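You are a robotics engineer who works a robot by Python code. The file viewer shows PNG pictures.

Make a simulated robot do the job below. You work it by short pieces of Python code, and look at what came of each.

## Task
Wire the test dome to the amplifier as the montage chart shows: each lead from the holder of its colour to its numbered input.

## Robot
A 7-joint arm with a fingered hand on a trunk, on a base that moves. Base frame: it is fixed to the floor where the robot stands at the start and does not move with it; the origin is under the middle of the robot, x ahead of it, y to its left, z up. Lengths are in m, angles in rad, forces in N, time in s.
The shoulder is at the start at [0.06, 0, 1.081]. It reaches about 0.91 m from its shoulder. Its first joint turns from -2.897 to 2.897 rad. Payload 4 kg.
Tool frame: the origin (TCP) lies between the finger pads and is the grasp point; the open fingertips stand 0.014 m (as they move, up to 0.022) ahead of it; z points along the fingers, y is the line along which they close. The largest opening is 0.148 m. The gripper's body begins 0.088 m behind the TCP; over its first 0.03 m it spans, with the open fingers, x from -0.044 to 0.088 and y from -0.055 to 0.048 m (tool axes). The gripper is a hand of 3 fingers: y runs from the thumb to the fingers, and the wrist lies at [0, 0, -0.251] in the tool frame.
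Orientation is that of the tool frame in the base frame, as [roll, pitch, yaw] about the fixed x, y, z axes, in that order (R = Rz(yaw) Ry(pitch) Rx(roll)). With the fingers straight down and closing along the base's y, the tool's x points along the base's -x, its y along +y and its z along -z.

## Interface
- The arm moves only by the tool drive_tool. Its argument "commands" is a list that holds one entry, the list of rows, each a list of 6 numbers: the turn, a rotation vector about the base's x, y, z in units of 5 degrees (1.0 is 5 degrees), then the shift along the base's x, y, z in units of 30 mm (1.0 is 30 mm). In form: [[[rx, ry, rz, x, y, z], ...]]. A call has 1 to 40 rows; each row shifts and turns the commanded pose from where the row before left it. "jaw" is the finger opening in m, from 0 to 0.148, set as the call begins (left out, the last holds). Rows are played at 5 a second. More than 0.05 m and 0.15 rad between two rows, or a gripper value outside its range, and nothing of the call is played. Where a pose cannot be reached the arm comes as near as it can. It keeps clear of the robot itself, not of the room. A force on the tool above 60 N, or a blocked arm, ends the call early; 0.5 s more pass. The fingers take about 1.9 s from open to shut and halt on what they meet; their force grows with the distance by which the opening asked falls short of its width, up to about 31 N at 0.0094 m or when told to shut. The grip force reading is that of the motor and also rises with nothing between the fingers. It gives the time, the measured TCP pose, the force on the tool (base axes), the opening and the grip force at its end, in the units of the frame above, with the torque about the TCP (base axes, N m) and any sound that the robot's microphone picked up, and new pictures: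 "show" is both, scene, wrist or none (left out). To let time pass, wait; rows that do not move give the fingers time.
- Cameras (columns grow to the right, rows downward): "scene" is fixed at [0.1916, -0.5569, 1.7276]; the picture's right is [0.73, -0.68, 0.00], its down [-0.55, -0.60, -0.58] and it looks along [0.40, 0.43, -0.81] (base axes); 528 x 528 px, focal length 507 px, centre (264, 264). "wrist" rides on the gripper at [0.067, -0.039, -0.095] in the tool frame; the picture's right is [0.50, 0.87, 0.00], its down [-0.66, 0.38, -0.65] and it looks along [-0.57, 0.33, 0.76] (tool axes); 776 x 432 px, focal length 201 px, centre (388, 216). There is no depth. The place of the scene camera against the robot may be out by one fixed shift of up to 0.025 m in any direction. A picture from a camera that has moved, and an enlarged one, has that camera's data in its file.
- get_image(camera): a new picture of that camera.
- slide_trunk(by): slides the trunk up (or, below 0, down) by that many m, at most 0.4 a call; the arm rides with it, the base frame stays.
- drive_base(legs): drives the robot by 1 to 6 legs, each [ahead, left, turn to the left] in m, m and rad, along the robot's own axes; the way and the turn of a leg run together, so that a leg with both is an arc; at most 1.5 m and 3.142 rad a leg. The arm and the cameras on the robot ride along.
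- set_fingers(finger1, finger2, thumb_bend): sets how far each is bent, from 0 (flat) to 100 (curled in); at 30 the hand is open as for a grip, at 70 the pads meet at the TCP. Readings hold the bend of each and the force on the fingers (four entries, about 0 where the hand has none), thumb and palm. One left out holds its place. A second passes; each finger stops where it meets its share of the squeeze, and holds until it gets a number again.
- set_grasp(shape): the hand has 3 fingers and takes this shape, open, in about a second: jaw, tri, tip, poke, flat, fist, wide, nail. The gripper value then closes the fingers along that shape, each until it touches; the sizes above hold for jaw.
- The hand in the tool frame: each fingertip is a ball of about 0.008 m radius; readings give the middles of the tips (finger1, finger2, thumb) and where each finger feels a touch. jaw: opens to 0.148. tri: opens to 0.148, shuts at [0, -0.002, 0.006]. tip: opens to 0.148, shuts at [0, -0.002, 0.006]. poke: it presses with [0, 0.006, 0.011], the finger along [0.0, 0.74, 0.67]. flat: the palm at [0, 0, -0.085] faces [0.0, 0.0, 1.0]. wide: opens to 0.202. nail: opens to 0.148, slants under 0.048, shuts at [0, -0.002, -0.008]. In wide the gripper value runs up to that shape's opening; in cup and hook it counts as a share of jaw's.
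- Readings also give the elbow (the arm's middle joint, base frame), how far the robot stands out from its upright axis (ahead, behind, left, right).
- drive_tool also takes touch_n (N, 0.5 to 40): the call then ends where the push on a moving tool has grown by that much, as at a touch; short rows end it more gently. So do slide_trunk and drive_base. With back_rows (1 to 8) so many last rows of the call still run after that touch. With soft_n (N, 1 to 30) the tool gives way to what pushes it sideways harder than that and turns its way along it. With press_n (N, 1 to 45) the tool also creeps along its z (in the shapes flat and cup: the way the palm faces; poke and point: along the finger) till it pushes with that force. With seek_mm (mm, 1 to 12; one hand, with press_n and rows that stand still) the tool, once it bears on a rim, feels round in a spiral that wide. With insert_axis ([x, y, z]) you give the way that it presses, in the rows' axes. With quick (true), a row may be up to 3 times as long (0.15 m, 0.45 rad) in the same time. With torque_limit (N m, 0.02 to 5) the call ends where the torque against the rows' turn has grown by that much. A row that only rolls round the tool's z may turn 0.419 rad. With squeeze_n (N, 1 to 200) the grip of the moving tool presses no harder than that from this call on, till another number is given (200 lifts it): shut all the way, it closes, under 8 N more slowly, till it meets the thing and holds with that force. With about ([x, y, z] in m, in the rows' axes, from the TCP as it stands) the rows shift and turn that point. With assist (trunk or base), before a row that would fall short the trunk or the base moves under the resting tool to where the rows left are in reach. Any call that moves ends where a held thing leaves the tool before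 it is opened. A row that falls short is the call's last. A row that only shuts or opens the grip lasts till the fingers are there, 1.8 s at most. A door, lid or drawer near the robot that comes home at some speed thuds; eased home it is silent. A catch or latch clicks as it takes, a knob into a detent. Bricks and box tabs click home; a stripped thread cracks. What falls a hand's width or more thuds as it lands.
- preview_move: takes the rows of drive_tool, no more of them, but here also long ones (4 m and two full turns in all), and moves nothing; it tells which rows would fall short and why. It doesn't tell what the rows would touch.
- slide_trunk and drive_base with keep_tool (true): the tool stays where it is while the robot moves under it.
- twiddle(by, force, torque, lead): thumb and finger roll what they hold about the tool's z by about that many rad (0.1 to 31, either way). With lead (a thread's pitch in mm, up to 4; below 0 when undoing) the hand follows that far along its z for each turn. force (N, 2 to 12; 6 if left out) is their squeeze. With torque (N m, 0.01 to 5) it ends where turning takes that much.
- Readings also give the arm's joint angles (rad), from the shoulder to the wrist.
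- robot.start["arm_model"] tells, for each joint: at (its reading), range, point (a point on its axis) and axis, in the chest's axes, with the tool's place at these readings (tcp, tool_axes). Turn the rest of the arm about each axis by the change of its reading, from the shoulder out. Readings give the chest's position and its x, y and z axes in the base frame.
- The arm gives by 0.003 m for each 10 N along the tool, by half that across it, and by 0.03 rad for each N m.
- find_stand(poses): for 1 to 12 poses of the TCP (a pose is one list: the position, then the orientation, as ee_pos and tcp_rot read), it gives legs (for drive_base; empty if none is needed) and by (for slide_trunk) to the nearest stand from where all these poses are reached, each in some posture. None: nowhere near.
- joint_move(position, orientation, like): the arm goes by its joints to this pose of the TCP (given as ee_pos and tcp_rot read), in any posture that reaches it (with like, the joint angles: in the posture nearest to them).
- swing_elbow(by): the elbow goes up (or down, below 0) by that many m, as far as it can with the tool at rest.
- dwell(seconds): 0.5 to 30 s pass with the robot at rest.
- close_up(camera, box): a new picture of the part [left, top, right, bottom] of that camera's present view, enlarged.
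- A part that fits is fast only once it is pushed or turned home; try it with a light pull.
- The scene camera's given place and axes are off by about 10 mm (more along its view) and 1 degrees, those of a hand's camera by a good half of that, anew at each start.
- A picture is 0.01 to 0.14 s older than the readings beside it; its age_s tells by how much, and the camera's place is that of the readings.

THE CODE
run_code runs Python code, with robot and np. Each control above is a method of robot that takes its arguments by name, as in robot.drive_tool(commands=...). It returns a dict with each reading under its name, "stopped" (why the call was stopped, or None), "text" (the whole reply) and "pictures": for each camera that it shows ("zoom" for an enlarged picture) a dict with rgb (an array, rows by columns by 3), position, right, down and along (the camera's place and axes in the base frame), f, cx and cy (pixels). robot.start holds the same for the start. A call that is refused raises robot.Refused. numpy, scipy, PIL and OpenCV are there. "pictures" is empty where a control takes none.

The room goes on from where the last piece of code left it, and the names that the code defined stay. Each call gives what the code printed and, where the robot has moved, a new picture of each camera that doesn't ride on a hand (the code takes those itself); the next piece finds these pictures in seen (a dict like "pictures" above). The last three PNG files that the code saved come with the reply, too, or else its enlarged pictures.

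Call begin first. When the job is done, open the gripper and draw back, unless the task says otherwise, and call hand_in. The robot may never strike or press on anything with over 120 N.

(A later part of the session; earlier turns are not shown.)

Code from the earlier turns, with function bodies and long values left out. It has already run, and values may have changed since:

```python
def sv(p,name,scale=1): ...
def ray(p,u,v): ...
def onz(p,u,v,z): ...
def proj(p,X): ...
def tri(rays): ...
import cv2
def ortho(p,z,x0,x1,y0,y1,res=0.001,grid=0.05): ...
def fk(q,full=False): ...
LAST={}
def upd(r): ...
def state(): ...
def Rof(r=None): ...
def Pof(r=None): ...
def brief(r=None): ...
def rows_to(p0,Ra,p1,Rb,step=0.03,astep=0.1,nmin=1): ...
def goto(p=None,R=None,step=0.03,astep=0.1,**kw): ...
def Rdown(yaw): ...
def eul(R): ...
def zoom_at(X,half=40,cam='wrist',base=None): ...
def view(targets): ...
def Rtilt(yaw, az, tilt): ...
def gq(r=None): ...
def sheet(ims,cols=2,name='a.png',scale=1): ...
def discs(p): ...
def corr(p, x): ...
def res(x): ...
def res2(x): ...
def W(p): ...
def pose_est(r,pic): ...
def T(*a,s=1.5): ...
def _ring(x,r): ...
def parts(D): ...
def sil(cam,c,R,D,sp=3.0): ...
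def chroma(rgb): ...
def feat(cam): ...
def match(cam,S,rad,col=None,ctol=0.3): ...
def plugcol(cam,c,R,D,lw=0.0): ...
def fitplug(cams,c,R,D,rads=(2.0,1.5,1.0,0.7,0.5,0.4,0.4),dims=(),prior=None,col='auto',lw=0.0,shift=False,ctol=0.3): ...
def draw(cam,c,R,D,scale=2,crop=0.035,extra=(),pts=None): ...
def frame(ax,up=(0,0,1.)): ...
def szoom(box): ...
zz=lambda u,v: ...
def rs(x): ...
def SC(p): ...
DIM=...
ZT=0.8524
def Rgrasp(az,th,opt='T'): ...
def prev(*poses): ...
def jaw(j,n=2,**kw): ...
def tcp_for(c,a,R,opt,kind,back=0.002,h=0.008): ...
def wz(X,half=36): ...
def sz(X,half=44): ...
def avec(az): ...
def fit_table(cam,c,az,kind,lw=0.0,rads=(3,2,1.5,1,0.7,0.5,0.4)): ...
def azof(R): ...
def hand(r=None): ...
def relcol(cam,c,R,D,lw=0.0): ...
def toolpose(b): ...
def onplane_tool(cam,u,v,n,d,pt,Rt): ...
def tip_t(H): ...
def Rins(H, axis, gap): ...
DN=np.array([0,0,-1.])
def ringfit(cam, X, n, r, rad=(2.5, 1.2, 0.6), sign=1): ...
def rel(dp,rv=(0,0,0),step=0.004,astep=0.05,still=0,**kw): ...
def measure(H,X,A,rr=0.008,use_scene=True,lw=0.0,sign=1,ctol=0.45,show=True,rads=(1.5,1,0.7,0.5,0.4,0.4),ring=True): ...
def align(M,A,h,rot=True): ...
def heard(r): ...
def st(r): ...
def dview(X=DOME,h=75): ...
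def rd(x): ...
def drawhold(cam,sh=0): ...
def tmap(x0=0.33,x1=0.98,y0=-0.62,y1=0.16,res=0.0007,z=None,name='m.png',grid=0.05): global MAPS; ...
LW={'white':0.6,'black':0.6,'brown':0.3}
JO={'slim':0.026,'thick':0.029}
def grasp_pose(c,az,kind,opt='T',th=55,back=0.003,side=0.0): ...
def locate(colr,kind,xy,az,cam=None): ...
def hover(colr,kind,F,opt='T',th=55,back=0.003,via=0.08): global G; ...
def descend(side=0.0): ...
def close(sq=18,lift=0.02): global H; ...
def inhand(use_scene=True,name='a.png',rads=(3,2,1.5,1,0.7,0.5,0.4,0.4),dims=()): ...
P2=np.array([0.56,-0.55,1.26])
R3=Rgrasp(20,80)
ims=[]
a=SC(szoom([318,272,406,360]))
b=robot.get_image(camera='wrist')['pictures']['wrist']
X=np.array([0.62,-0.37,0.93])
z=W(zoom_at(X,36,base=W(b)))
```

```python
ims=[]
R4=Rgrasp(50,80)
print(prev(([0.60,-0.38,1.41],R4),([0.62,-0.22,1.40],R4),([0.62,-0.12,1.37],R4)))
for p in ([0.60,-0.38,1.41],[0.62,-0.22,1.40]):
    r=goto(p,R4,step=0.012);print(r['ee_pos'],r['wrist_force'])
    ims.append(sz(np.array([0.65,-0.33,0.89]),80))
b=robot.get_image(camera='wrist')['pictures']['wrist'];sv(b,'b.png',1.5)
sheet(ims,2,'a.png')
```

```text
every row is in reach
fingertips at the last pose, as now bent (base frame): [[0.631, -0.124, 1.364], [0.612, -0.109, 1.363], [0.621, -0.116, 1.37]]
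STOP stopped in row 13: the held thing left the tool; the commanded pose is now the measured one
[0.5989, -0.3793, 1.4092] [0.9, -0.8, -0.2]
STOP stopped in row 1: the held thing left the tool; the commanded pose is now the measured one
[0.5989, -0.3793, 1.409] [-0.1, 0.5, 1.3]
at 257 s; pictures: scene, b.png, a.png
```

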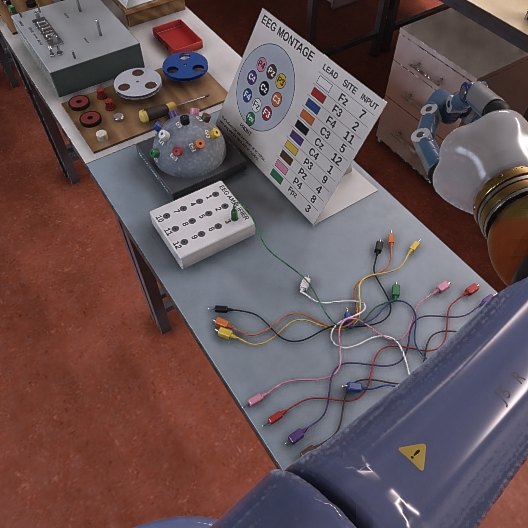

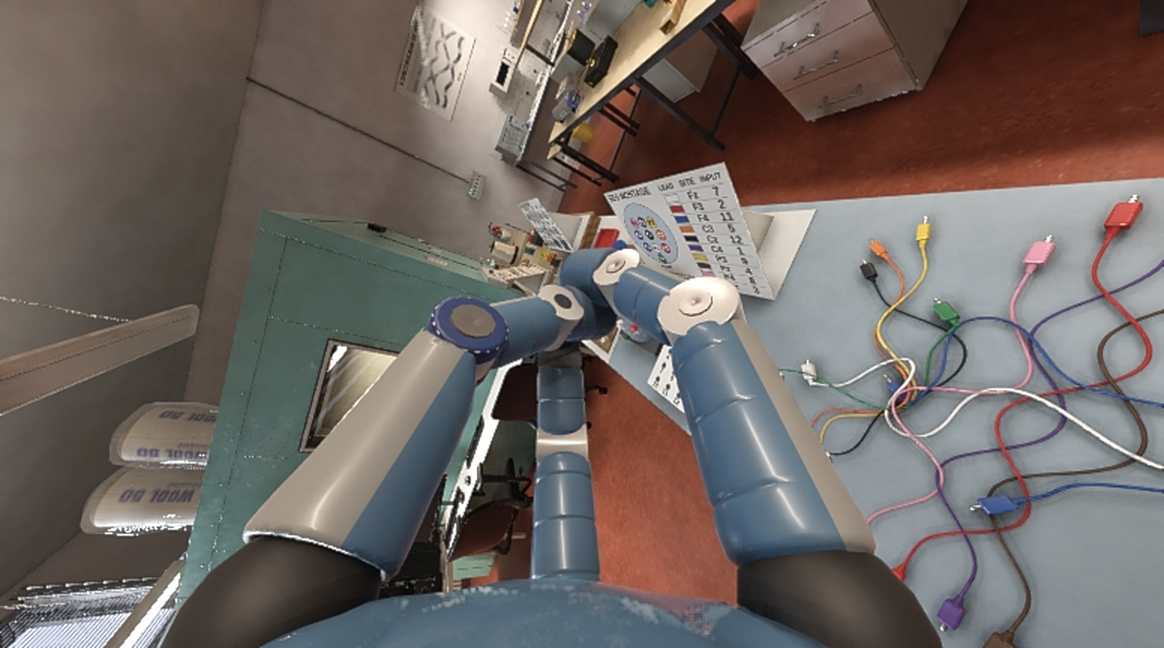

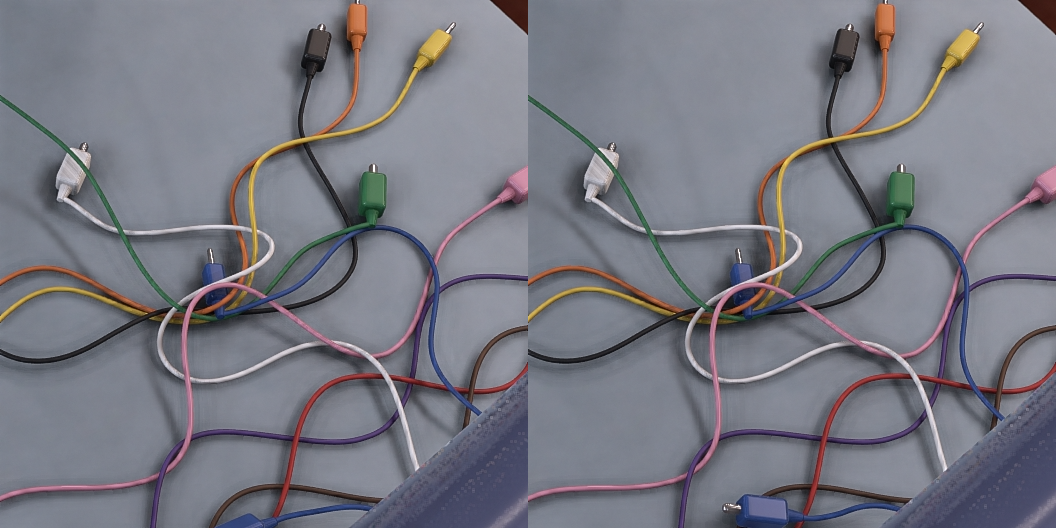

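```python
print(LAST['text'])
jaw(0.03,5)
r=upd(robot.joint_move(position=[0.45,-0.42,1.15],orientation=eul(Rdown(120)),like=[-0.2,0.0,-0.1,1.9,0.0,1.2,-0.6]));brief()
r=upd(robot.drive_base(legs=[[0.06,0.50,0]]));print(r['robot x, y, heading']);brief()
tmap(x0=0.33,x1=0.95,y0=-0.62,y1=0.05,res=0.0006)
```

```text
time_s: 254.1
ee_pos: [0.5989, -0.3793, 1.409]
tcp_rot: [-1.75, 0.001, -0.701]
wrist_force: [-0.1, 0.5, 1.3]
moment: [-0.01, -0.01, 0.02]
grip_width: 0.0001
grasp_force: 17.8
shape: jaw
bend: [71.0, 72.0, 93.0]
finger forces: [0.0, 0.0, 0.1, 0.0, 0.0, 0.0]
fingertips: [[0.0074, -0.0008, 0.0045], [-0.007, -0.0053, 0.0045], [-0.0002, 0.0114, -0.0033]]
joint angles: [-1.82, -0.04, -1.868, 1.712, -1.716, -0.894, -1.625]
elbow: [0.1151, -0.554, 1.4665]
joints allow a turn about the tool's z of: [4.538, -2.094]
trunk travel left (down, up): [-0.566, 0.024]
robot x, y, heading: [0.0137, -0.5418, 0.007]
stands out: [0.608, 0.317, 0.309, 0.306]
chest position: [0.014, -0.5397, 1.1314]
chest axes: [[1.0, 0.0046, 0.0], [-0.0046, 1.0, -0.0001], [0.0, 0.0001, 1.0]]
stopped in row 1: the held thing left the tool; the commanded pose is now the measured one
t=263 pos [0.4513, -0.4207, 1.1497] rot [3.138, 0.007, 2.096] F [0.8, 0.0, 0.3] M [0.01, 0.01, 0.02] q [-0.517, 0.115, -0.227, 1.759, 0.021, 1.265, -0.236] stopped: None
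[0.0673, -0.0236, 0.01]
t=267 pos [0.5046, 0.0971, 1.1505] rot [3.14, 0.002, 2.104] F [1.1, 0.9, 0.6] M [-0.02, -0.02, -0.03] q [-0.513, 0.117, -0.229, 1.759, 0.026, 1.269, -0.241] stopped: None
at 267 s; pictures: scene, m.png
```

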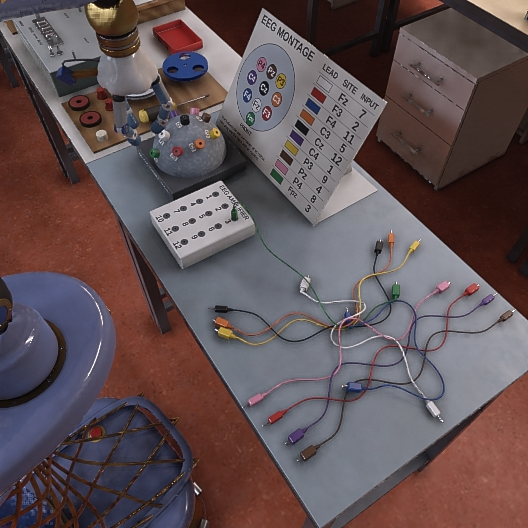

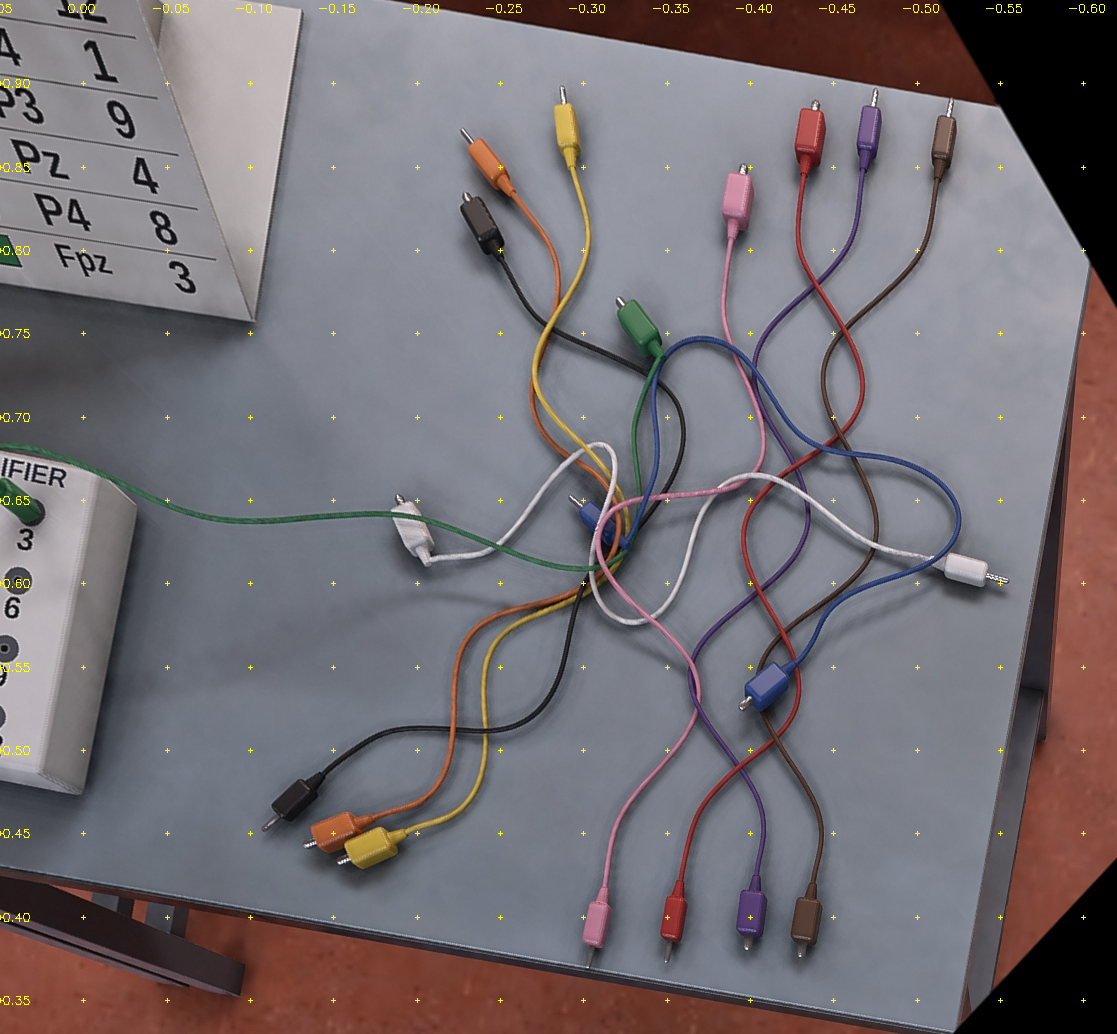

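```python
goto([0.50,-0.10,1.08],Rdown(150),jaw=0.148)
r=upd(robot.drive_base(legs=[[0.02,-0.18,0]]));print(r['robot x, y, heading'])
K=np.array([0.635,-0.32,0.865]);KV=[]
for p,R in [([0.63,-0.32,0.97],Rdown(150)),([0.63,-0.32,0.97],Rdown(60))]:
    goto(p,R);brief();z,b=wz(K,60);KV.append(z)
sv(KV[0],'a.png',1.8);sv(KV[1],'b.png',1.8)
```

```text
[0.0951, -0.2114, 0.008]
t=273 pos [0.6306, -0.3201, 0.9688] rot [3.142, -0.002, 2.613] F [-0.9, -0.2, -0.4] M [0.01, -0.01, 0.0] q [0.002, 0.606, -0.33, 1.66, 0.236, 0.916, -1.454] stopped: None
t=276 pos [0.6285, -0.3193, 0.9708] rot [-3.138, 0.005, 1.049] F [0.2, 0.7, 0.9] M [0.01, 0.0, 0.01] q [-0.244, 0.682, -0.682, 1.658, 0.49, 0.984, -0.075] stopped: None
at 276 s; pictures: scene, a.png, b.png
```

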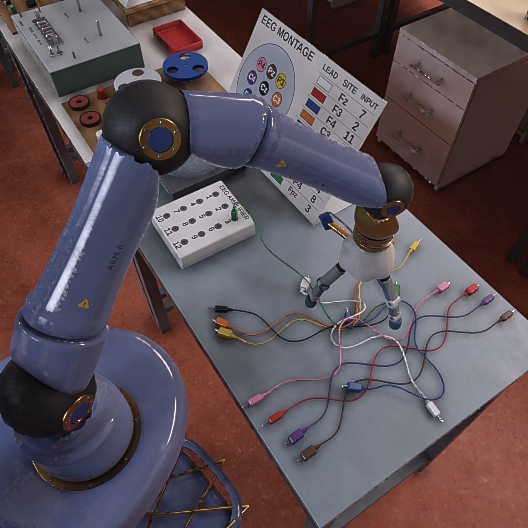

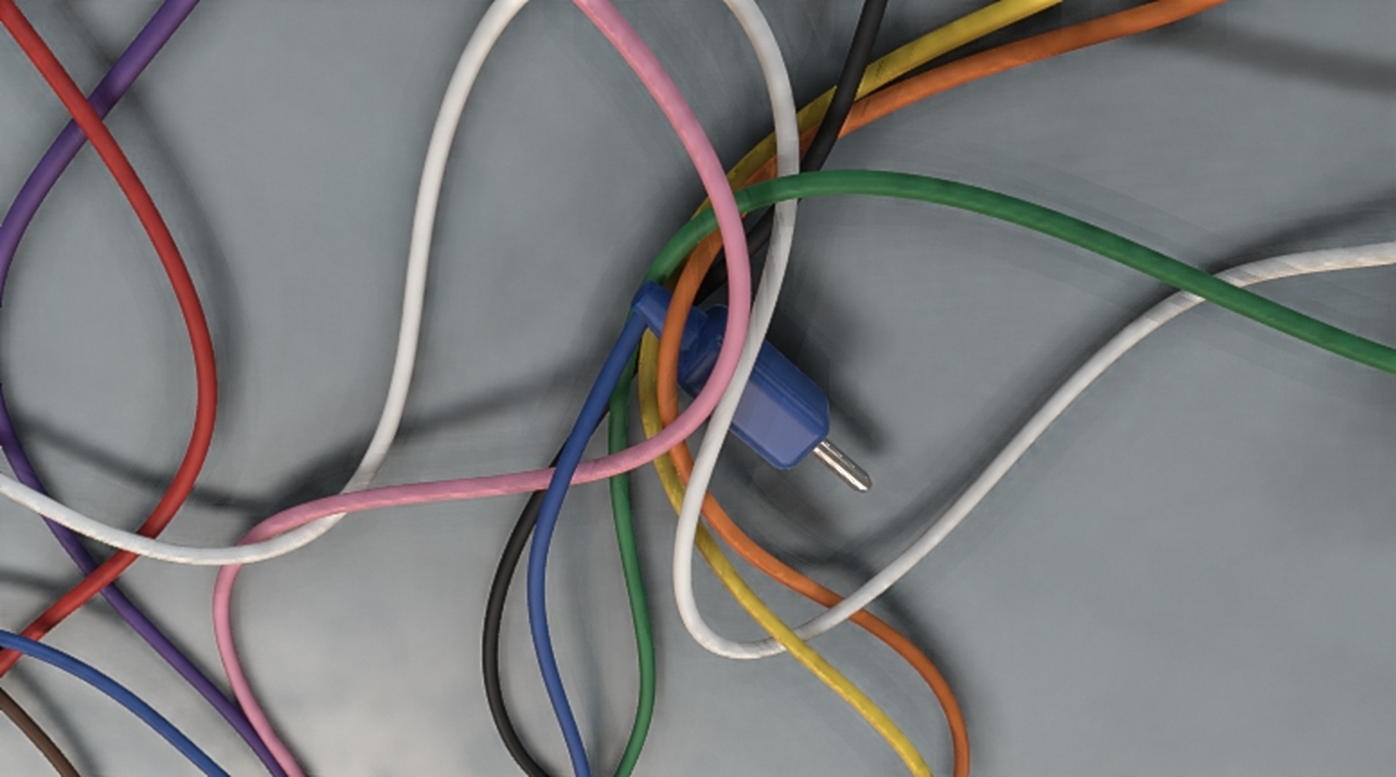

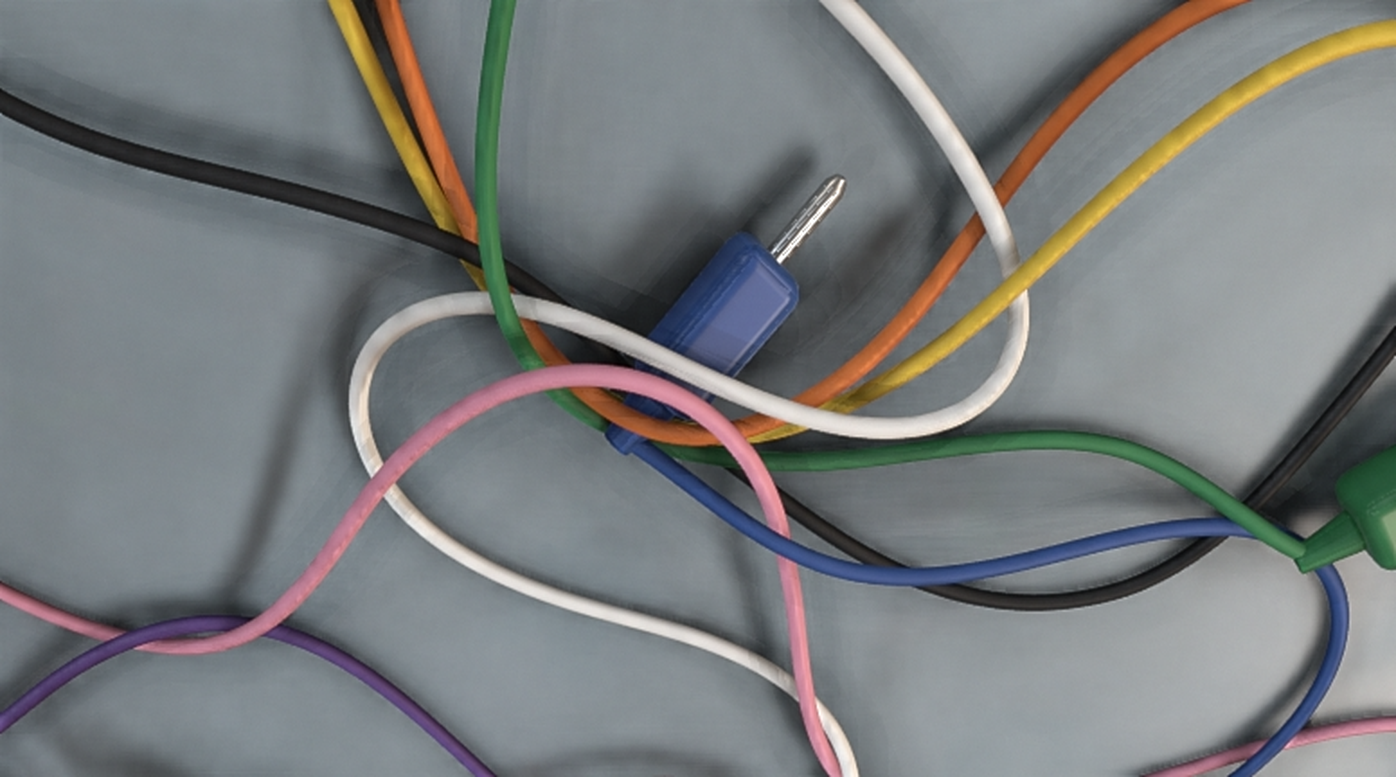

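```python
goto([0.56,-0.12,1.02],Rdown(60));goto([0.50,0.08,1.06],Rdown(60))
Fk=locate('black','slim',(0.471,-0.127),138);Fo=locate('orange','thick',(0.451,-0.150),105);Fy=locate('yellow','thick',(0.441,-0.172),108)
a=Fk['R'][:,0];d=Fo['c']-Fk['c'];print(d@a,d@Fk['R'][:,1])
sheet([Fk['im'],Fo['im'],Fy['im']],3,'b.png')
for o in ('T','F1'):
    pg,Rg=grasp_pose(Fk['c'],azof(Fk['R']),'slim',o);print(o,prev((pg+[0,0,0.1],Rg),(pg,Rg)))
```

```text
located black [ 0.4702 -0.1263  0.8579] az 133.1 153 0.12
located orange [ 0.4507 -0.1529  0.8595] az 111.1 177 0.14
located yellow [ 0.4412 -0.173   0.8596] az 114.4 208 0.13
-0.006210411073072313 0.03240714680425733
T every row is in reach
fingertips at the last pose, as now bent (base frame): [[0.537, -0.095, 0.834], [0.433, -0.192, 0.835], [0.437, -0.092, 0.935]]
F1 every row is in reach
fingertips at the last pose, as now bent (base frame): [[0.437, -0.092, 0.935], [0.537, -0.095, 0.834], [0.433, -0.192, 0.835]]
at 280 s; pictures: scene, b.png
```

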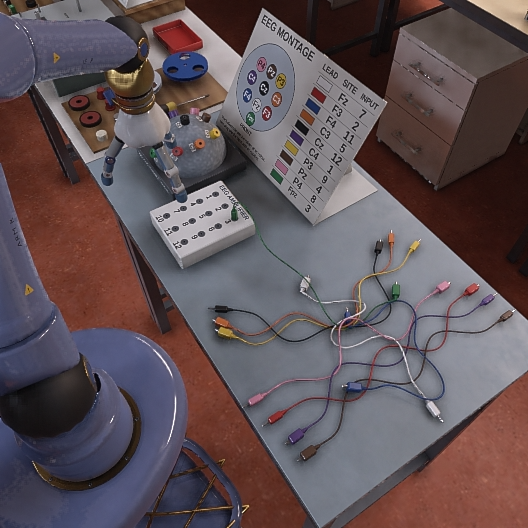

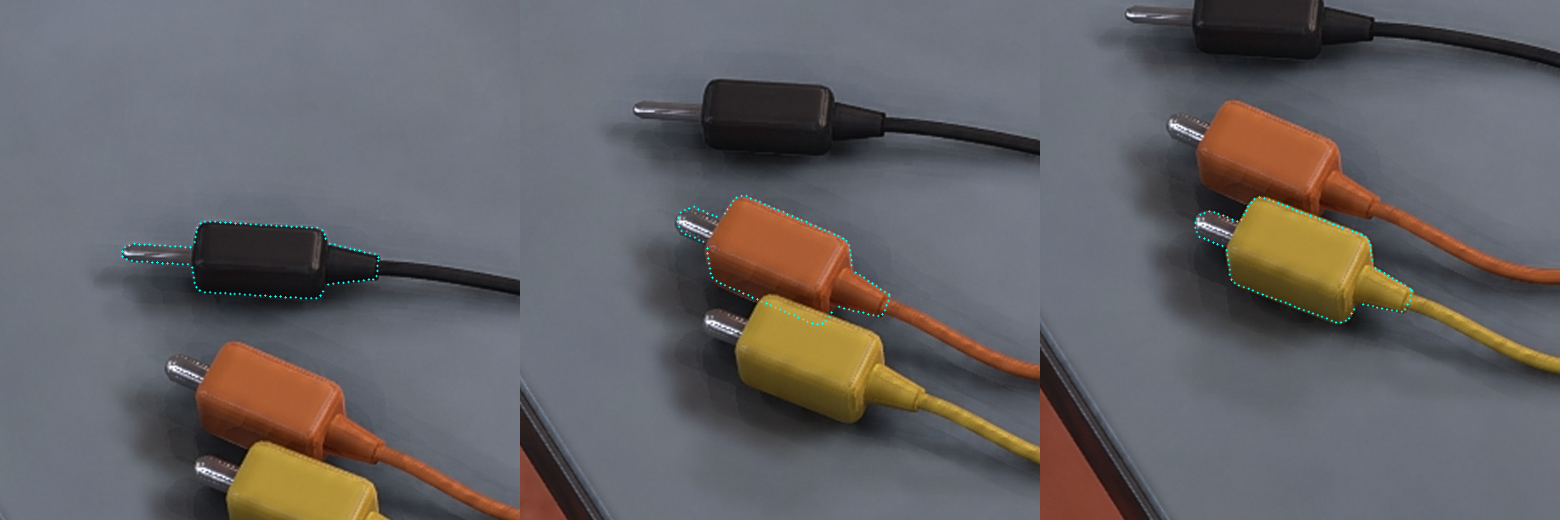

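```python
def drag(c,az,kind,dxy,daz=0,flip=False,f=2.5,top=None):
    # closed tips on the plug's top, plug axis along tool y
    R=Rdown(az+(90 if flip else -90));top=top or ZT+DIM[kind]['w'];p=np.array([c[0],c[1],top+0.014])
    print(prev((p+[0,0,0.06],R),(p,R)).split('\n')[0])
    goto(p+[0,0,0.06],R,jaw=0.005);jaw(0.005,3);goto(p+[0,0,0.006],R,step=0.01)
    r=rel([0,0,-0.014],step=0.0015,touch_n=2.0);print('touch',(Pof()-p)*1e3,r['finger forces'],r.get('touch'))
    r=rel([dxy[0],dxy[1],0],[0,0,np.radians(daz)],step=0.004,press_n=f);st(r)
    rel([0,0,0.05],step=0.01)
drag(Fk['c'],azof(Fk['R']),'slim',avec(50)*0.03)
goto(Pof()+[0,0.12,0.08])
Fk=locate('black','slim',Fk['c'][:2]+avec(50)[:2]*0.03,azof(Fk['R']));sheet([Fk['im']],1,'a.png')
```

```text
every row is in reach
touch [ 0.6459 -1.0466 -1.2   ] [0.0, 0.0, 0.0, 0.0, 1.0, 0.1] [None, None, [-0.0004, -0.0123, 0.015]]
[0.4906, -0.1039, 0.8736] Fm None [0.0, 0.0, 0.0, 0.0, 0.0, 0.0] None []
located black [ 0.4894 -0.1033  0.8579] az 133.1 0 9.00
at 292 s; pictures: scene, a.png
```

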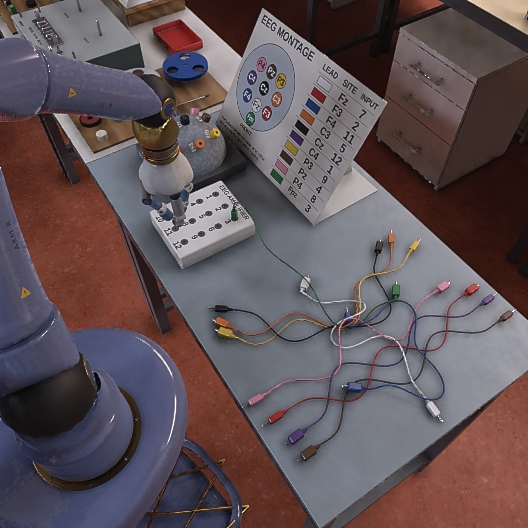

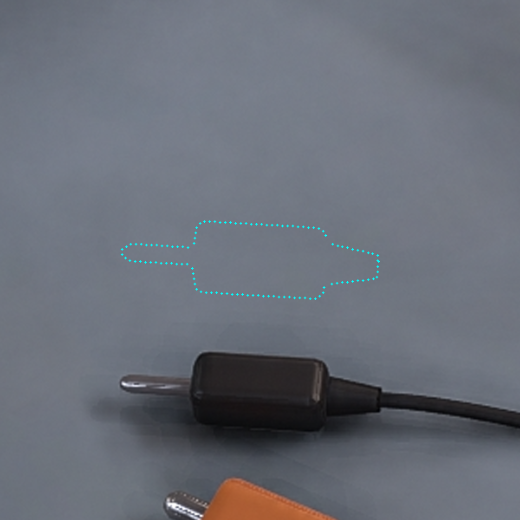

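```python
def topgrab(c,az,kind,thumb_left=True,j=None,sq=10,off=-0.003,along=0.0):
    # tool y points from the thumb to the fingers; thumb_left: thumb on the plug's left (looking along the pin)
    yd=avec(az-90) if thumb_left else avec(az+90);R=np.stack([np.cross(yd,DN),yd,DN],1)
    j=j or {'slim':0.025,'thick':0.029}[kind]
    p=np.array([c[0],c[1],ZT+0.0145])-yd*off+avec(az)*along
    print(prev((p+[0,0,0.07],R),(p,R)).split('\n')[0])
    goto(p+[0,0,0.07],R,jaw=j);goto(p+[0,0,0.02],R,step=0.012)
    e=p+[0,0,0.02]-Pof();rel([e[0]*0.6,e[1]*0.6,-0.006])
    r=rel([0,0,-0.02],step=0.0015,touch_n=2.2);print('touch',(Pof()-p)*1e3,r['finger forces'],r.get('touch'))
    return p,R
def topclose(sq=10,lift=0.015):
    rel([0,0,0.001]);jaw(0.0,6,squeeze_n=sq);hand();rel([0,0,lift],step=0.005);hand()
Fk=locate('black','slim',(0.4702,-0.1263),133.1)
topgrab(Fk['c'],azof(Fk['R']),'slim',thumb_left=False)
z,b=wz(Fk['c'],50);sheet([z,sz(Fk['c'])],2,'a.png')
```

```text
located black [ 0.4705 -0.1256  0.8579] az 132.7 156 0.12
every row is in reach
touch [ 0.2748 -0.7056 -1.7   ] [0.0, 1.0, 0.0, 0.0, 0.0, 0.1] [None, [-0.0167, 0.0095, 0.0156], None]
at 301 s; pictures: scene, a.png
```

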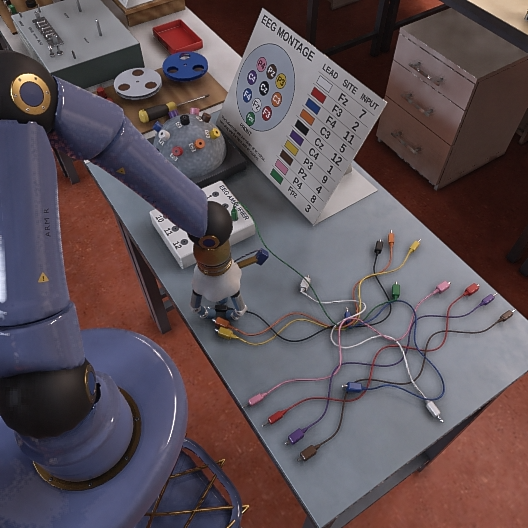

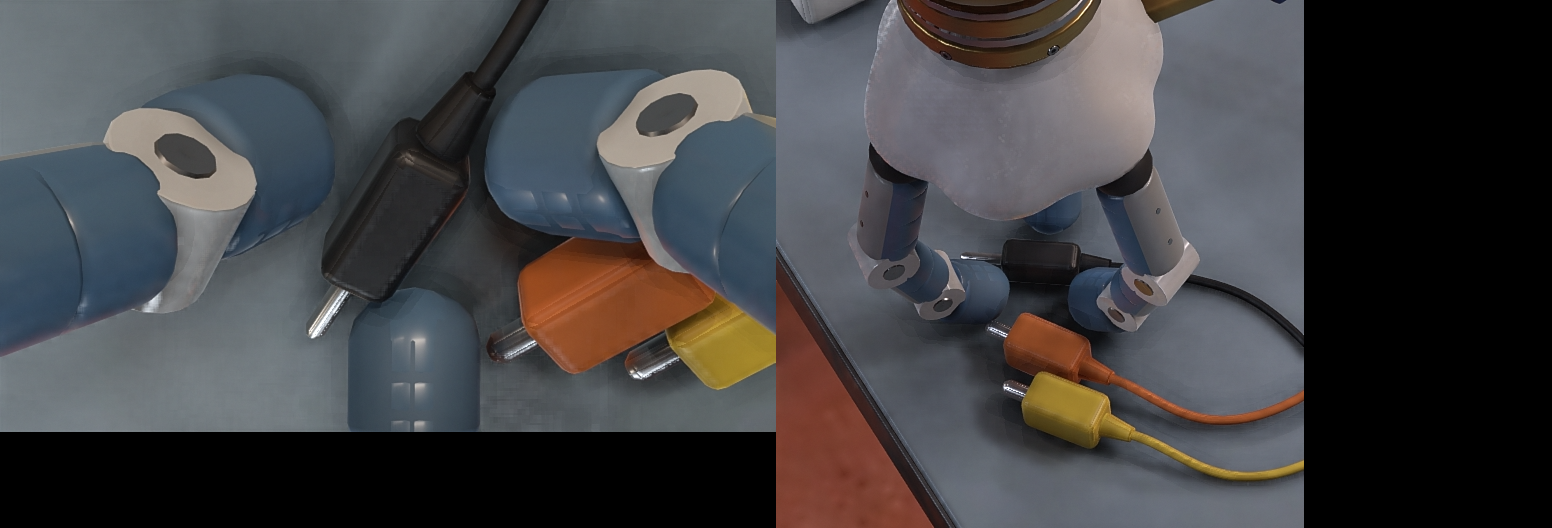

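```python
topclose()
z,b=wz(Pof(),50);ims=[z]
def topplace(dxy,daz=0,j=0.028,down=0.03):
    rel([dxy[0],dxy[1],0],[0,0,np.radians(daz)],step=0.008)
    r=rel([0,0,-down],step=0.0015,touch_n=2.2);print('placed at',r['ee_pos'],bool(r['stopped']));rel([0,0,0.001])
    jaw(j,5);rel([0,0,0.06],step=0.01)
topplace([0.025,0.03],5)
goto(Pof()+[0,0.12,0.10])
Fk=locate('black','slim',(0.495,-0.096),138);sheet(ims+[Fk['im']],2,'a.png')
```

```text
w 0.0163 gf 9.8 bend [68.0, 70.0, 65.0] ff [8.5, 4.2, 0.0, 0.0, 11.4, 0.0] F [0.0, 0.7, -0.3] 
  tips [[0.0109, 0.0079, 0.0042], [-0.0076, 0.0065, 0.0028], [0.0007, -0.0161, 0.0063]] 
  touch [[0.0087, 0.002, 0.0049], [-0.0077, -0.0001, 0.0055], [-0.0013, -0.0114, 0.0046]]
w 0.0155 gf 10.6 bend [68.0, 70.0, 66.0] ff [8.5, 4.3, 0.0, 0.0, 11.8, 0.0] F [-0.2, -0.5, 0.3] 
  tips [[0.0113, 0.0068, 0.0043], [-0.0082, 0.0046, 0.0044], [0.0007, -0.0161, 0.0063]] 
  touch [[0.0085, 0.0016, 0.0049], [-0.0078, 0.0003, 0.0046], [-0.0006, -0.0112, 0.0066]]
placed at [0.493, -0.098, 0.8652] True
located black [ 0.4937 -0.0924  0.8579] az 132.3 198 0.13
at 315 s; pictures: scene, a.png
```

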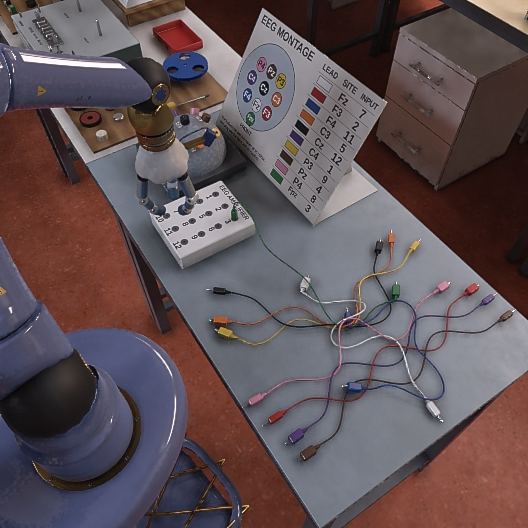

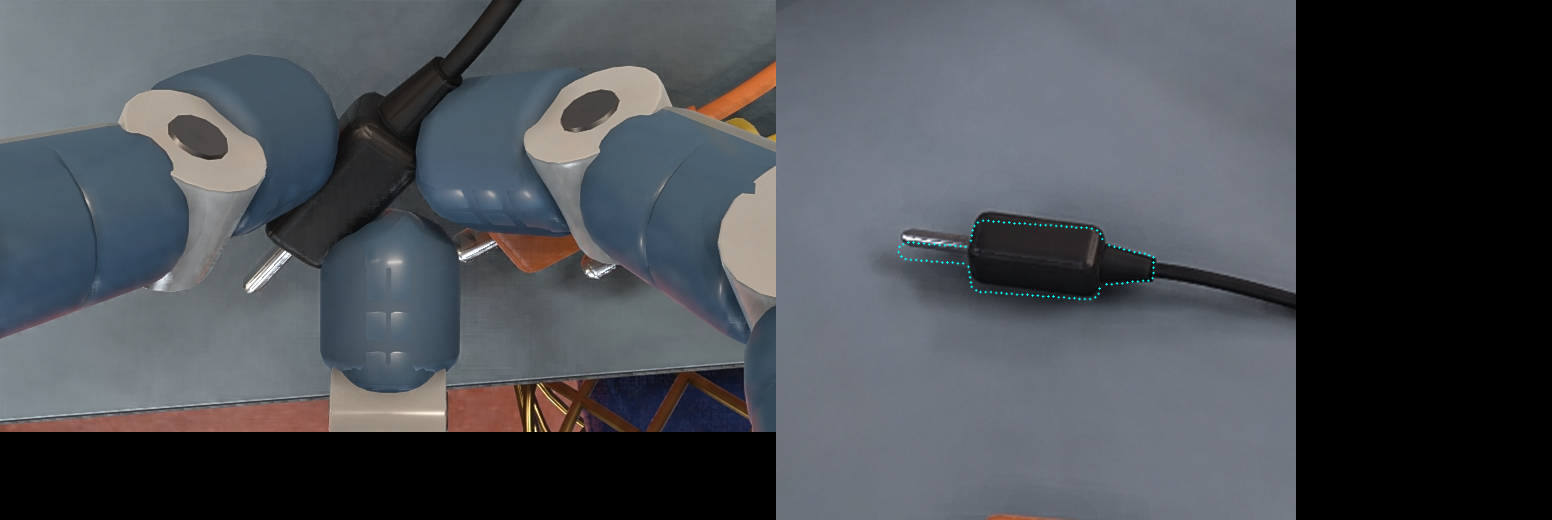

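```python
def coarse(cam,c,az,kind,lw,rng=0.007,azs=(-15,-10,-5,0,5,10,15)):
    D=DIM[kind];F_=feat(cam);col=plugcol(cam,c,frame(avec(az)),D,lw)
    dc=np.linalg.norm(F_[...,:3]-col[:3],axis=2)+max(lw,0.1)*np.abs(F_[...,3]-col[3]);m=np.clip(1-dc/0.3,0,1).astype(np.float32)
    g=cam['_g'];gx=np.stack([cv2.Sobel(g[...,k],cv2.CV_32F,1,0,ksize=3) for k in range(3)],-1);gy=np.stack([cv2.Sobel(g[...,k],cv2.CV_32F,0,1,ksize=3) for k in range(3)],-1)
    ppm=cam['f']/((c-cam['position'])@cam['along'])*1e-3;best=(-9,)
    dxy=np.array([[i,j,0] for i in np.arange(-rng,rng+1e-6,0.0007) for j in np.arange(-rng,rng+1e-6,0.0007)])
    du=proj(cam,c+dxy)-proj(cam,c);Hh,Ww=m.shape
    def smp(A,P): return A[np.clip(P[...,1].astype(int),0,Hh-1),np.clip(P[...,0].astype(int),0,Ww-1)]
    gx=cv2.GaussianBlur(gx,(0,0),max(0.6,0.3*ppm));gy=cv2.GaussianBlur(gy,(0,0),max(0.6,0.3*ppm))
    for da in azs:
        S=sil(cam,c,frame(avec(az+da)),D,sp=max(2,ppm));P=S[None,:,4:6]+du[:,None,:];n=S[None,:,6:8];nb=S[:,0]!=1
        reg=(smp(m,P-n*ppm*1.0)-smp(m,P+n*ppm*1.0))[:,nb].mean(1)
        ed=np.clip(np.linalg.norm(smp(gx,P)*n[...,:1]+smp(gy,P)*n[...,1:],axis=2),0,0.5).mean(1)*2
        s=reg+ed;k=s.argmax()
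        if s[k]>best[0]: best=(s[k],c+dxy[k],az+da)
    return best
def fit_table(cam,c,az,kind,lw=0.0,rads=(1.2,1,0.7,0.5,0.4),rng=0.007,azs=(-15,-10,-5,0,5,10,15),zc=None):
    c=np.array(c,float);c[2]=zc or ZT+DIM[kind]['w']/2
    s,c,az=coarse(cam,c,az,kind,lw,rng,azs)
    F=fitplug([cam],c,frame(avec(az)),DIM[kind],rads=rads,prior=(np.array([0.01,0.01,0.0003]),np.array([0.02,0.02,0.5])),lw=lw);F['score']=s;return F
def hover(colr,kind,F,opt='T',th=55,back=0.003,via=0.08):
    global G
    c,az=F['c'],azof(F['R']);pg,Rg=grasp_pose(c,az,kind,opt,th,back);ph=pg-Rg[:,2]*0.032+[0,0,0.002]
    txt=prev((ph+[0,0,via],Rg),(pg,Rg));print(txt.split('\n')[0])
    if not txt.startswith('every'): raise Exception('reach')
    goto(ph+[0,0,via],Rg,jaw=JO[kind]);goto(ph,Rg,step=0.015);brief()
    z,b=wz(c,45);pt,Rt=toolpose(b);F2=fit_table(z,c,az,kind,lw=LW.get(colr,0),rng=0.004,azs=(-4,0,4))
    print('wrist',F2['c'],'az %.1f'%azof(F2['R']),F2['n'],'%.2f'%F2['rms'],'diff',(F2['c']-c)*1e3,'cam-ee',(pt-Pof())*1e3)
    G=dict(colr=colr,kind=kind,opt=opt,th=th,back=back,F=F2,pt=pt,Rt=Rt)
    sheet([F['im'],draw(z,F2['c'],F2['R'],F2['D'],crop=0.05)],2,'a.png',0.8)
Fk=locate('black','slim',(0.495,-0.094),135)
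goto([0.52,-0.12,1.02],Rdown(50))
hover('black','slim',Fk)
```

```text
located black [ 0.4948 -0.0915  0.8579] az 127.9 160 0.13
every row is in reach
t=323 pos [0.5129, -0.1139, 0.8902] rot [-2.179, 0.005, 0.656] F [0.2, -0.2, 0.6] M [0.04, -0.01, 0.0] q [-0.199, 1.033, -0.485, 1.651, 0.925, 1.593, 0.147] stopped: None
wrist [ 0.4942 -0.091   0.8579] az 129.0 119 0.12 diff [-0.5872  0.5183 -0.0062] cam-ee [-0.2681  1.449   1.7837]
at 323 s; pictures: scene, a.png
```

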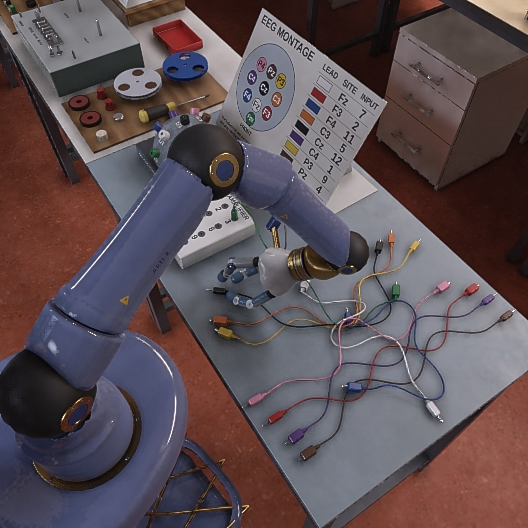

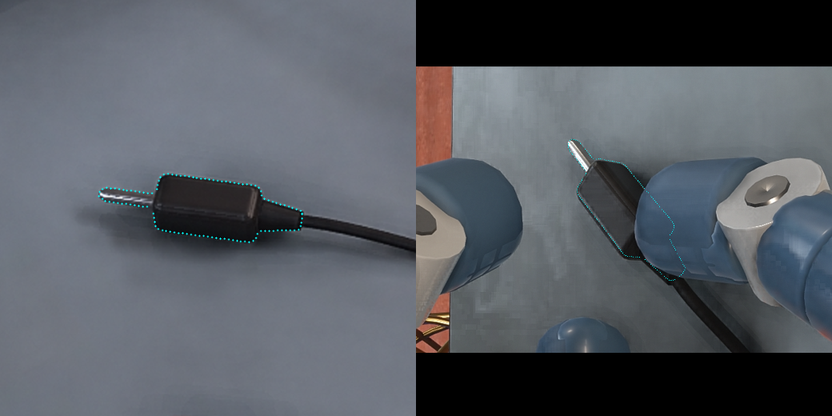

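```python
descend();close(sq=18,lift=0.012)
F=inhand();t0=LAST['time_s']
upd(robot.dwell(seconds=10));hand();F=inhand();print(LAST['time_s']-t0)
r=upd(robot.set_fingers(thumb_bend=r['bend'][2] if False else LAST['bend'][2]));hand();F=inhand()
upd(robot.dwell(seconds=10));hand();F=inhand()
```

```text
touch dz -1.4 xy [-0.3935 -1.6391] [0.2, 0.6, 0.0, 0.0, 0.0, 0.0] [0.9, -0.3, 0.6] True
w 0.0042 gf 18.6 bend [68.0, 70.0, 74.0] ff [16.6, 15.6, 0.0, 0.0, 10.0, 0.1] F [-0.1, 0.2, 0.2] 
  tips [[0.0116, 0.0042, 0.0054], [-0.0087, 0.002, 0.0052], [-0.0003, -0.0023, 0.0028]] 
  touch [[0.0075, 0.0048, 0.005], [-0.0044, 0.0031, 0.0049], [0.0003, 0.0018, 0.0065]]
w 0.0044 gf 18.8 bend [68.0, 70.0, 74.0] ff [17.3, 16.8, 0.0, 0.0, 8.8, 0.0] F [0.2, -0.1, -0.1] 
  tips [[0.0116, 0.0042, 0.0054], [-0.0099, 0.0027, 0.0048], [-0.0003, -0.0023, 0.0028]] 
  touch [[0.0079, 0.0038, 0.005], [-0.0035, 0.0039, 0.0049], [-0.0004, 0.0031, 0.0062]]
inhand [1.4719 6.7744 9.0599] [ 0.0317 -0.5349  0.8443] n [110, 118] rms 0.11 [-0.3421  0.5627  0.0718]
w 0.0037 gf 18.0 bend [68.0, 70.0, 72.0] ff [21.0, 20.6, 0.1, 0.1, 5.5, 0.1] F [0.0, 0.1, 0.2] 
  tips [[0.0123, 0.005, 0.0053], [-0.0099, 0.0027, 0.0048], [-0.0001, -0.0029, 0.0025]] 
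  touch [[0.0063, 0.0041, 0.0055], [-0.0042, 0.0032, 0.0053], [-0.0007, 0.0019, 0.0061]]
inhand [1.3356 6.8396 9.1984] [ 0.0374 -0.5202  0.8532] n [110, 121] rms 0.11 [-0.2319  0.7595  0.0982]
10.0
w 0.0017 gf 10.4 bend [68.0, 69.0, 69.0] ff [9.9, 9.9, 0.0, 0.0, 0.6, 0.0] F [0.7, -0.2, 0.2] 
  tips [[0.0133, 0.0043, 0.0055], [-0.0094, 0.0024, 0.0048], [0.0002, -0.0067, 0.0048]] 
  touch [[0.0062, 0.0041, 0.005], [-0.0048, 0.0028, 0.0051], [-0.0007, -0.0013, 0.0092]]
inhand [1.0858 5.7004 9.2685] [ 0.0491 -0.5672  0.8221] n [109, 128] rms 0.10 [0.2384 1.1524 0.5747]
w 0.0012 gf 9.4 bend [68.0, 69.0, 69.0] ff [9.8, 9.6, 0.0, 0.0, 0.7, 0.1] F [0.3, 0.8, -0.5] 
  tips [[0.0133, 0.0043, 0.0055], [-0.0094, 0.0024, 0.0048], [-0.0002, -0.0058, 0.0045]] 
  touch [[0.0071, 0.0035, 0.0049], [-0.0046, 0.0027, 0.0051], [0.0004, -0.0008, 0.0095]]
inhand [0.7537 6.0368 9.7516] [ 0.0623 -0.5792  0.8128] n [118, 127] rms 0.12 [1.0051 1.6753 1.1181]
at 351 s; pictures: scene, a.png
```

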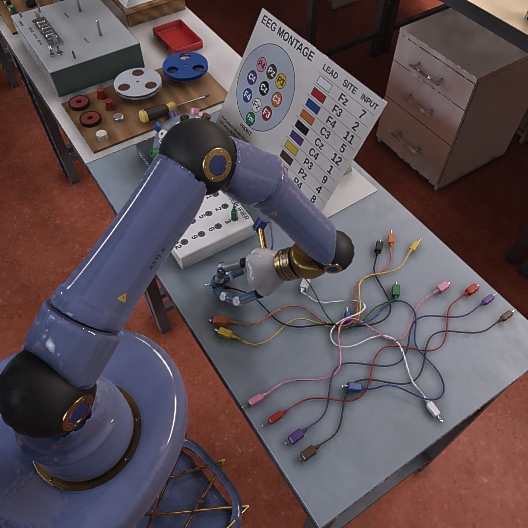

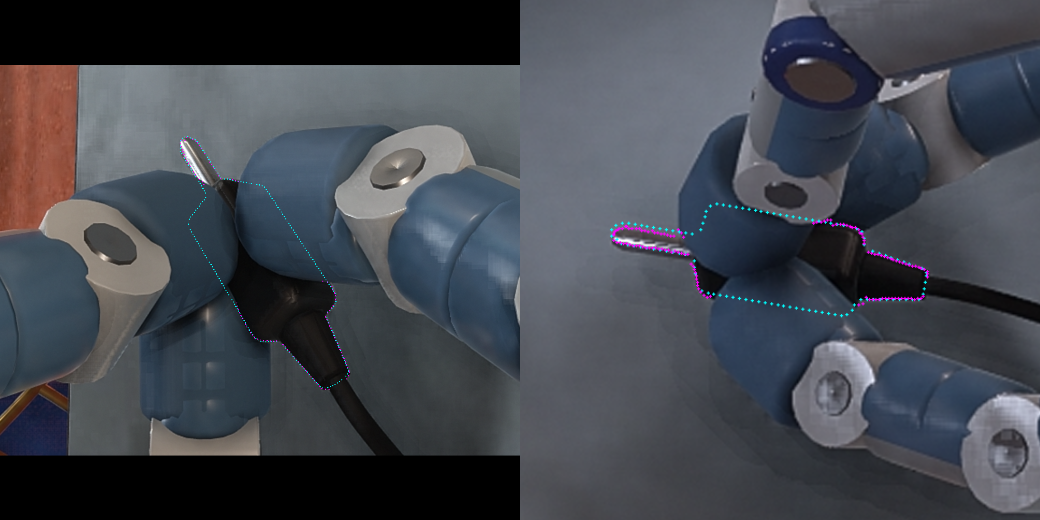

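```python
for a in [(76,76,72),(85,85,72),(85,85,75)]:
    r=upd(robot.set_fingers(finger1=a[0],finger2=a[1],thumb_bend=a[2]));print(a);hand()
    upd(robot.dwell(seconds=2));hand();F=inhand(use_scene=False)
```

```text
(76, 76, 72)
w 0.0031 gf 2.1 bend [66.0, 67.0, 70.0] ff [2.2, 2.2, 0.0, 0.1, 0.0, 0.1] F [0.5, 0.2, -0.2] 
  tips [[0.0141, 0.0065, 0.0069], [-0.0111, 0.0038, 0.0074], [-0.0002, -0.0058, 0.0045]] 
  touch [[0.0064, 0.0046, 0.0083], [-0.0057, 0.0039, 0.0084], None]
w 0.0037 gf 2.2 bend [66.0, 67.0, 69.0] ff [2.2, 2.3, 0.0, 0.0, 0.1, 0.0] F [-1.2, -0.9, 0.1] 
  tips [[0.0141, 0.0065, 0.0069], [-0.0111, 0.0038, 0.0074], [0.0, -0.007, 0.0049]] 
  touch [[0.0067, 0.0049, 0.0088], [-0.0045, 0.0043, 0.0081], None]
inhand [ 1.2047  7.4137 11.4189] [ 0.0571 -0.526   0.8486] n [126] rms 0.08 [0. 0. 0.]
(85, 85, 72)
w 0.0 gf 7.1 bend [67.0, 68.0, 70.0] ff [6.6, 6.4, 0.0, 0.0, 1.5, 0.0] F [-0.2, 1.2, -0.3] 
  tips [[0.0118, 0.0045, 0.0077], [-0.0115, 0.0031, 0.0065], [0.0, -0.0037, 0.0051]] 
  touch [[0.0069, 0.0043, 0.0069], [-0.0054, 0.003, 0.0075], [-0.0001, 0.0016, 0.0088]]
w 0.0 gf 7.3 bend [67.0, 68.0, 70.0] ff [6.7, 6.4, 0.1, 0.1, 1.6, 0.0] F [0.0, -0.2, -0.2] 
  tips [[0.0118, 0.0045, 0.0077], [-0.0115, 0.0031, 0.0065], [0.0, -0.0037, 0.0051]] 
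  touch [[0.0067, 0.0034, 0.0063], [-0.0047, 0.0026, 0.007], [0.0, 0.0007, 0.0086]]
inhand [ 0.3891  6.5015 11.4417] [ 0.0856 -0.5346  0.8407] n [113] rms 0.09 [0. 0. 0.]
(85, 85, 75)
w 0.0 gf 8.2 bend [67.0, 68.0, 72.0] ff [6.9, 6.8, 0.0, 0.0, 2.3, 0.0] F [-0.4, -1.0, -0.6] 
  tips [[0.0124, 0.0039, 0.0061], [-0.0115, 0.0031, 0.0065], [-0.0004, -0.0012, 0.0017]] 
  touch [[0.0051, 0.0044, 0.0069], [-0.0053, 0.003, 0.0071], [0.0001, 0.0029, 0.0052]]
w 0.0 gf 8.4 bend [67.0, 68.0, 72.0] ff [6.9, 6.9, 0.0, 0.1, 2.3, 0.1] F [-0.2, 0.5, -0.6] 
  tips [[0.0124, 0.0039, 0.0061], [-0.0115, 0.0031, 0.0065], [-0.0004, -0.0012, 0.0017]] 
  touch [[0.0058, 0.0044, 0.0072], [-0.005, 0.003, 0.0072], [0.0002, 0.0029, 0.0048]]
inhand [ 0.1514  6.3735 11.4197] [ 0.0884 -0.5754  0.8131] n [111] rms 0.08 [0. 0. 0.]
at 359 s; pictures: scene, a.png
```

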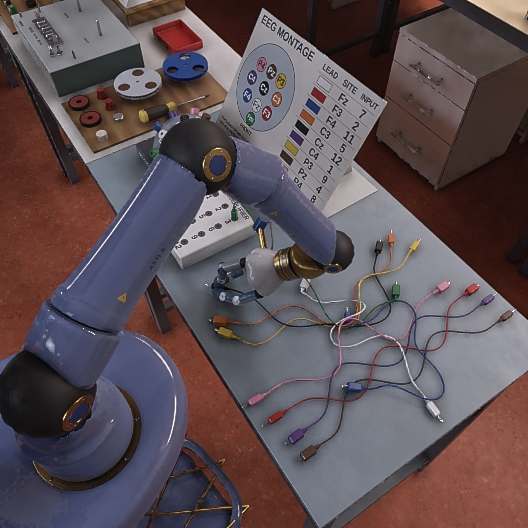

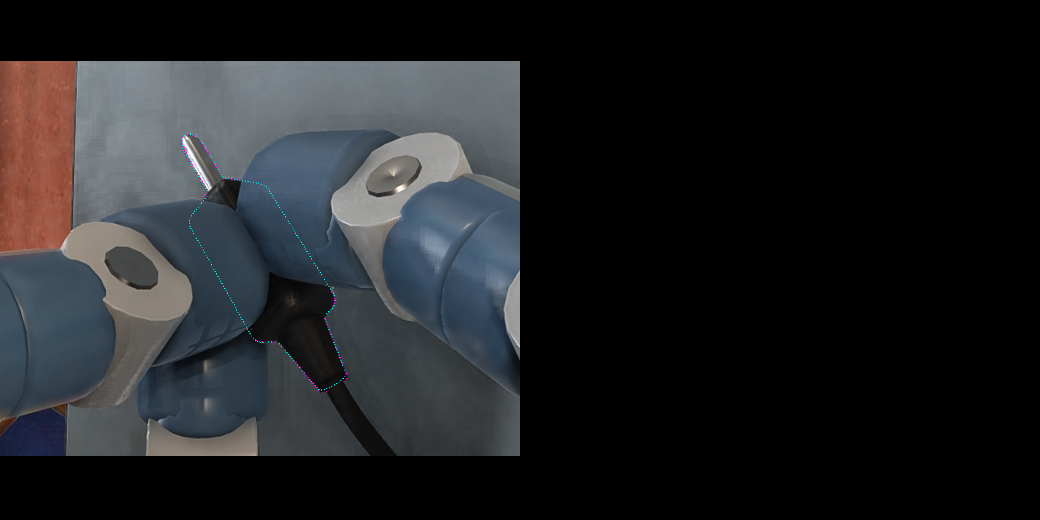

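```python
r=upd(robot.set_fingers(finger1=100,finger2=100,thumb_bend=74));hand()
upd(robot.dwell(seconds=3));hand();F=inhand(use_scene=False)
r=rel([0,0,-0.02],step=0.0015,touch_n=2.2);st(r);rel([0,0,0.001])
jaw(0.026,5);rel([0,0,0.004]);rel(-Rof()[:,2]*0.03,step=0.008)
Fk=locate('black','slim',(0.494,-0.091),130)
z,b=wz(Fk['c'],45);pt,Rt=toolpose(b);F2=fit_table(z,Fk['c'],azof(Fk['R']),'slim',lw=0.6,rng=0.004,azs=(-4,0,4));print(F2['c'],azof(F2['R']))
G.update(F=F2,pt=pt,Rt=Rt)
sheet([Fk['im'],draw(z,F2['c'],F2['R'],F2['D'],crop=0.05)],2,'a.png',0.8)
```

```text
w 0.0 gf 5.9 bend [70.0, 69.0, 73.0] ff [6.0, 5.5, 0.0, 0.1, 0.1, 0.0] F [-0.7, 0.1, -0.1] 
  tips [[0.009, 0.0013, 0.0047], [-0.0102, 0.0019, 0.006], [0.0002, -0.0009, 0.003]] 
  touch [[0.0049, 0.0029, 0.0095], [-0.0062, 0.0035, 0.0128], None]
w 0.0 gf 5.7 bend [70.0, 69.0, 74.0] ff [5.8, 5.6, 0.1, 0.0, 0.1, 0.1] F [-0.5, 1.0, -0.9] 
  tips [[0.009, 0.0013, 0.0047], [-0.0102, 0.0019, 0.006], [-0.0002, -0.0013, 0.0021]] 
  touch [[0.005, 0.0032, 0.0096], [-0.0059, 0.0038, 0.0129], None]
inhand [ 1.3062  8.2679 12.2798] [ 0.0816 -0.647   0.7581] n [100] rms 0.06 [0. 0. 0.]
[0.4961, -0.0955, 0.8723] Fm None [6.0, 8.3, 0.0, 0.1, 0.1, 0.1] stopped in row 9: the force on the tool changed by as much as was asked; the commanded pose now lies on the row's line, as far along as the tool got []
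located black [ 0.4933 -0.0885  0.8579] az 123.6 136 0.13
[ 0.4917 -0.0884  0.8579] 123.41178473892147
at 370 s; pictures: scene, a.png
```

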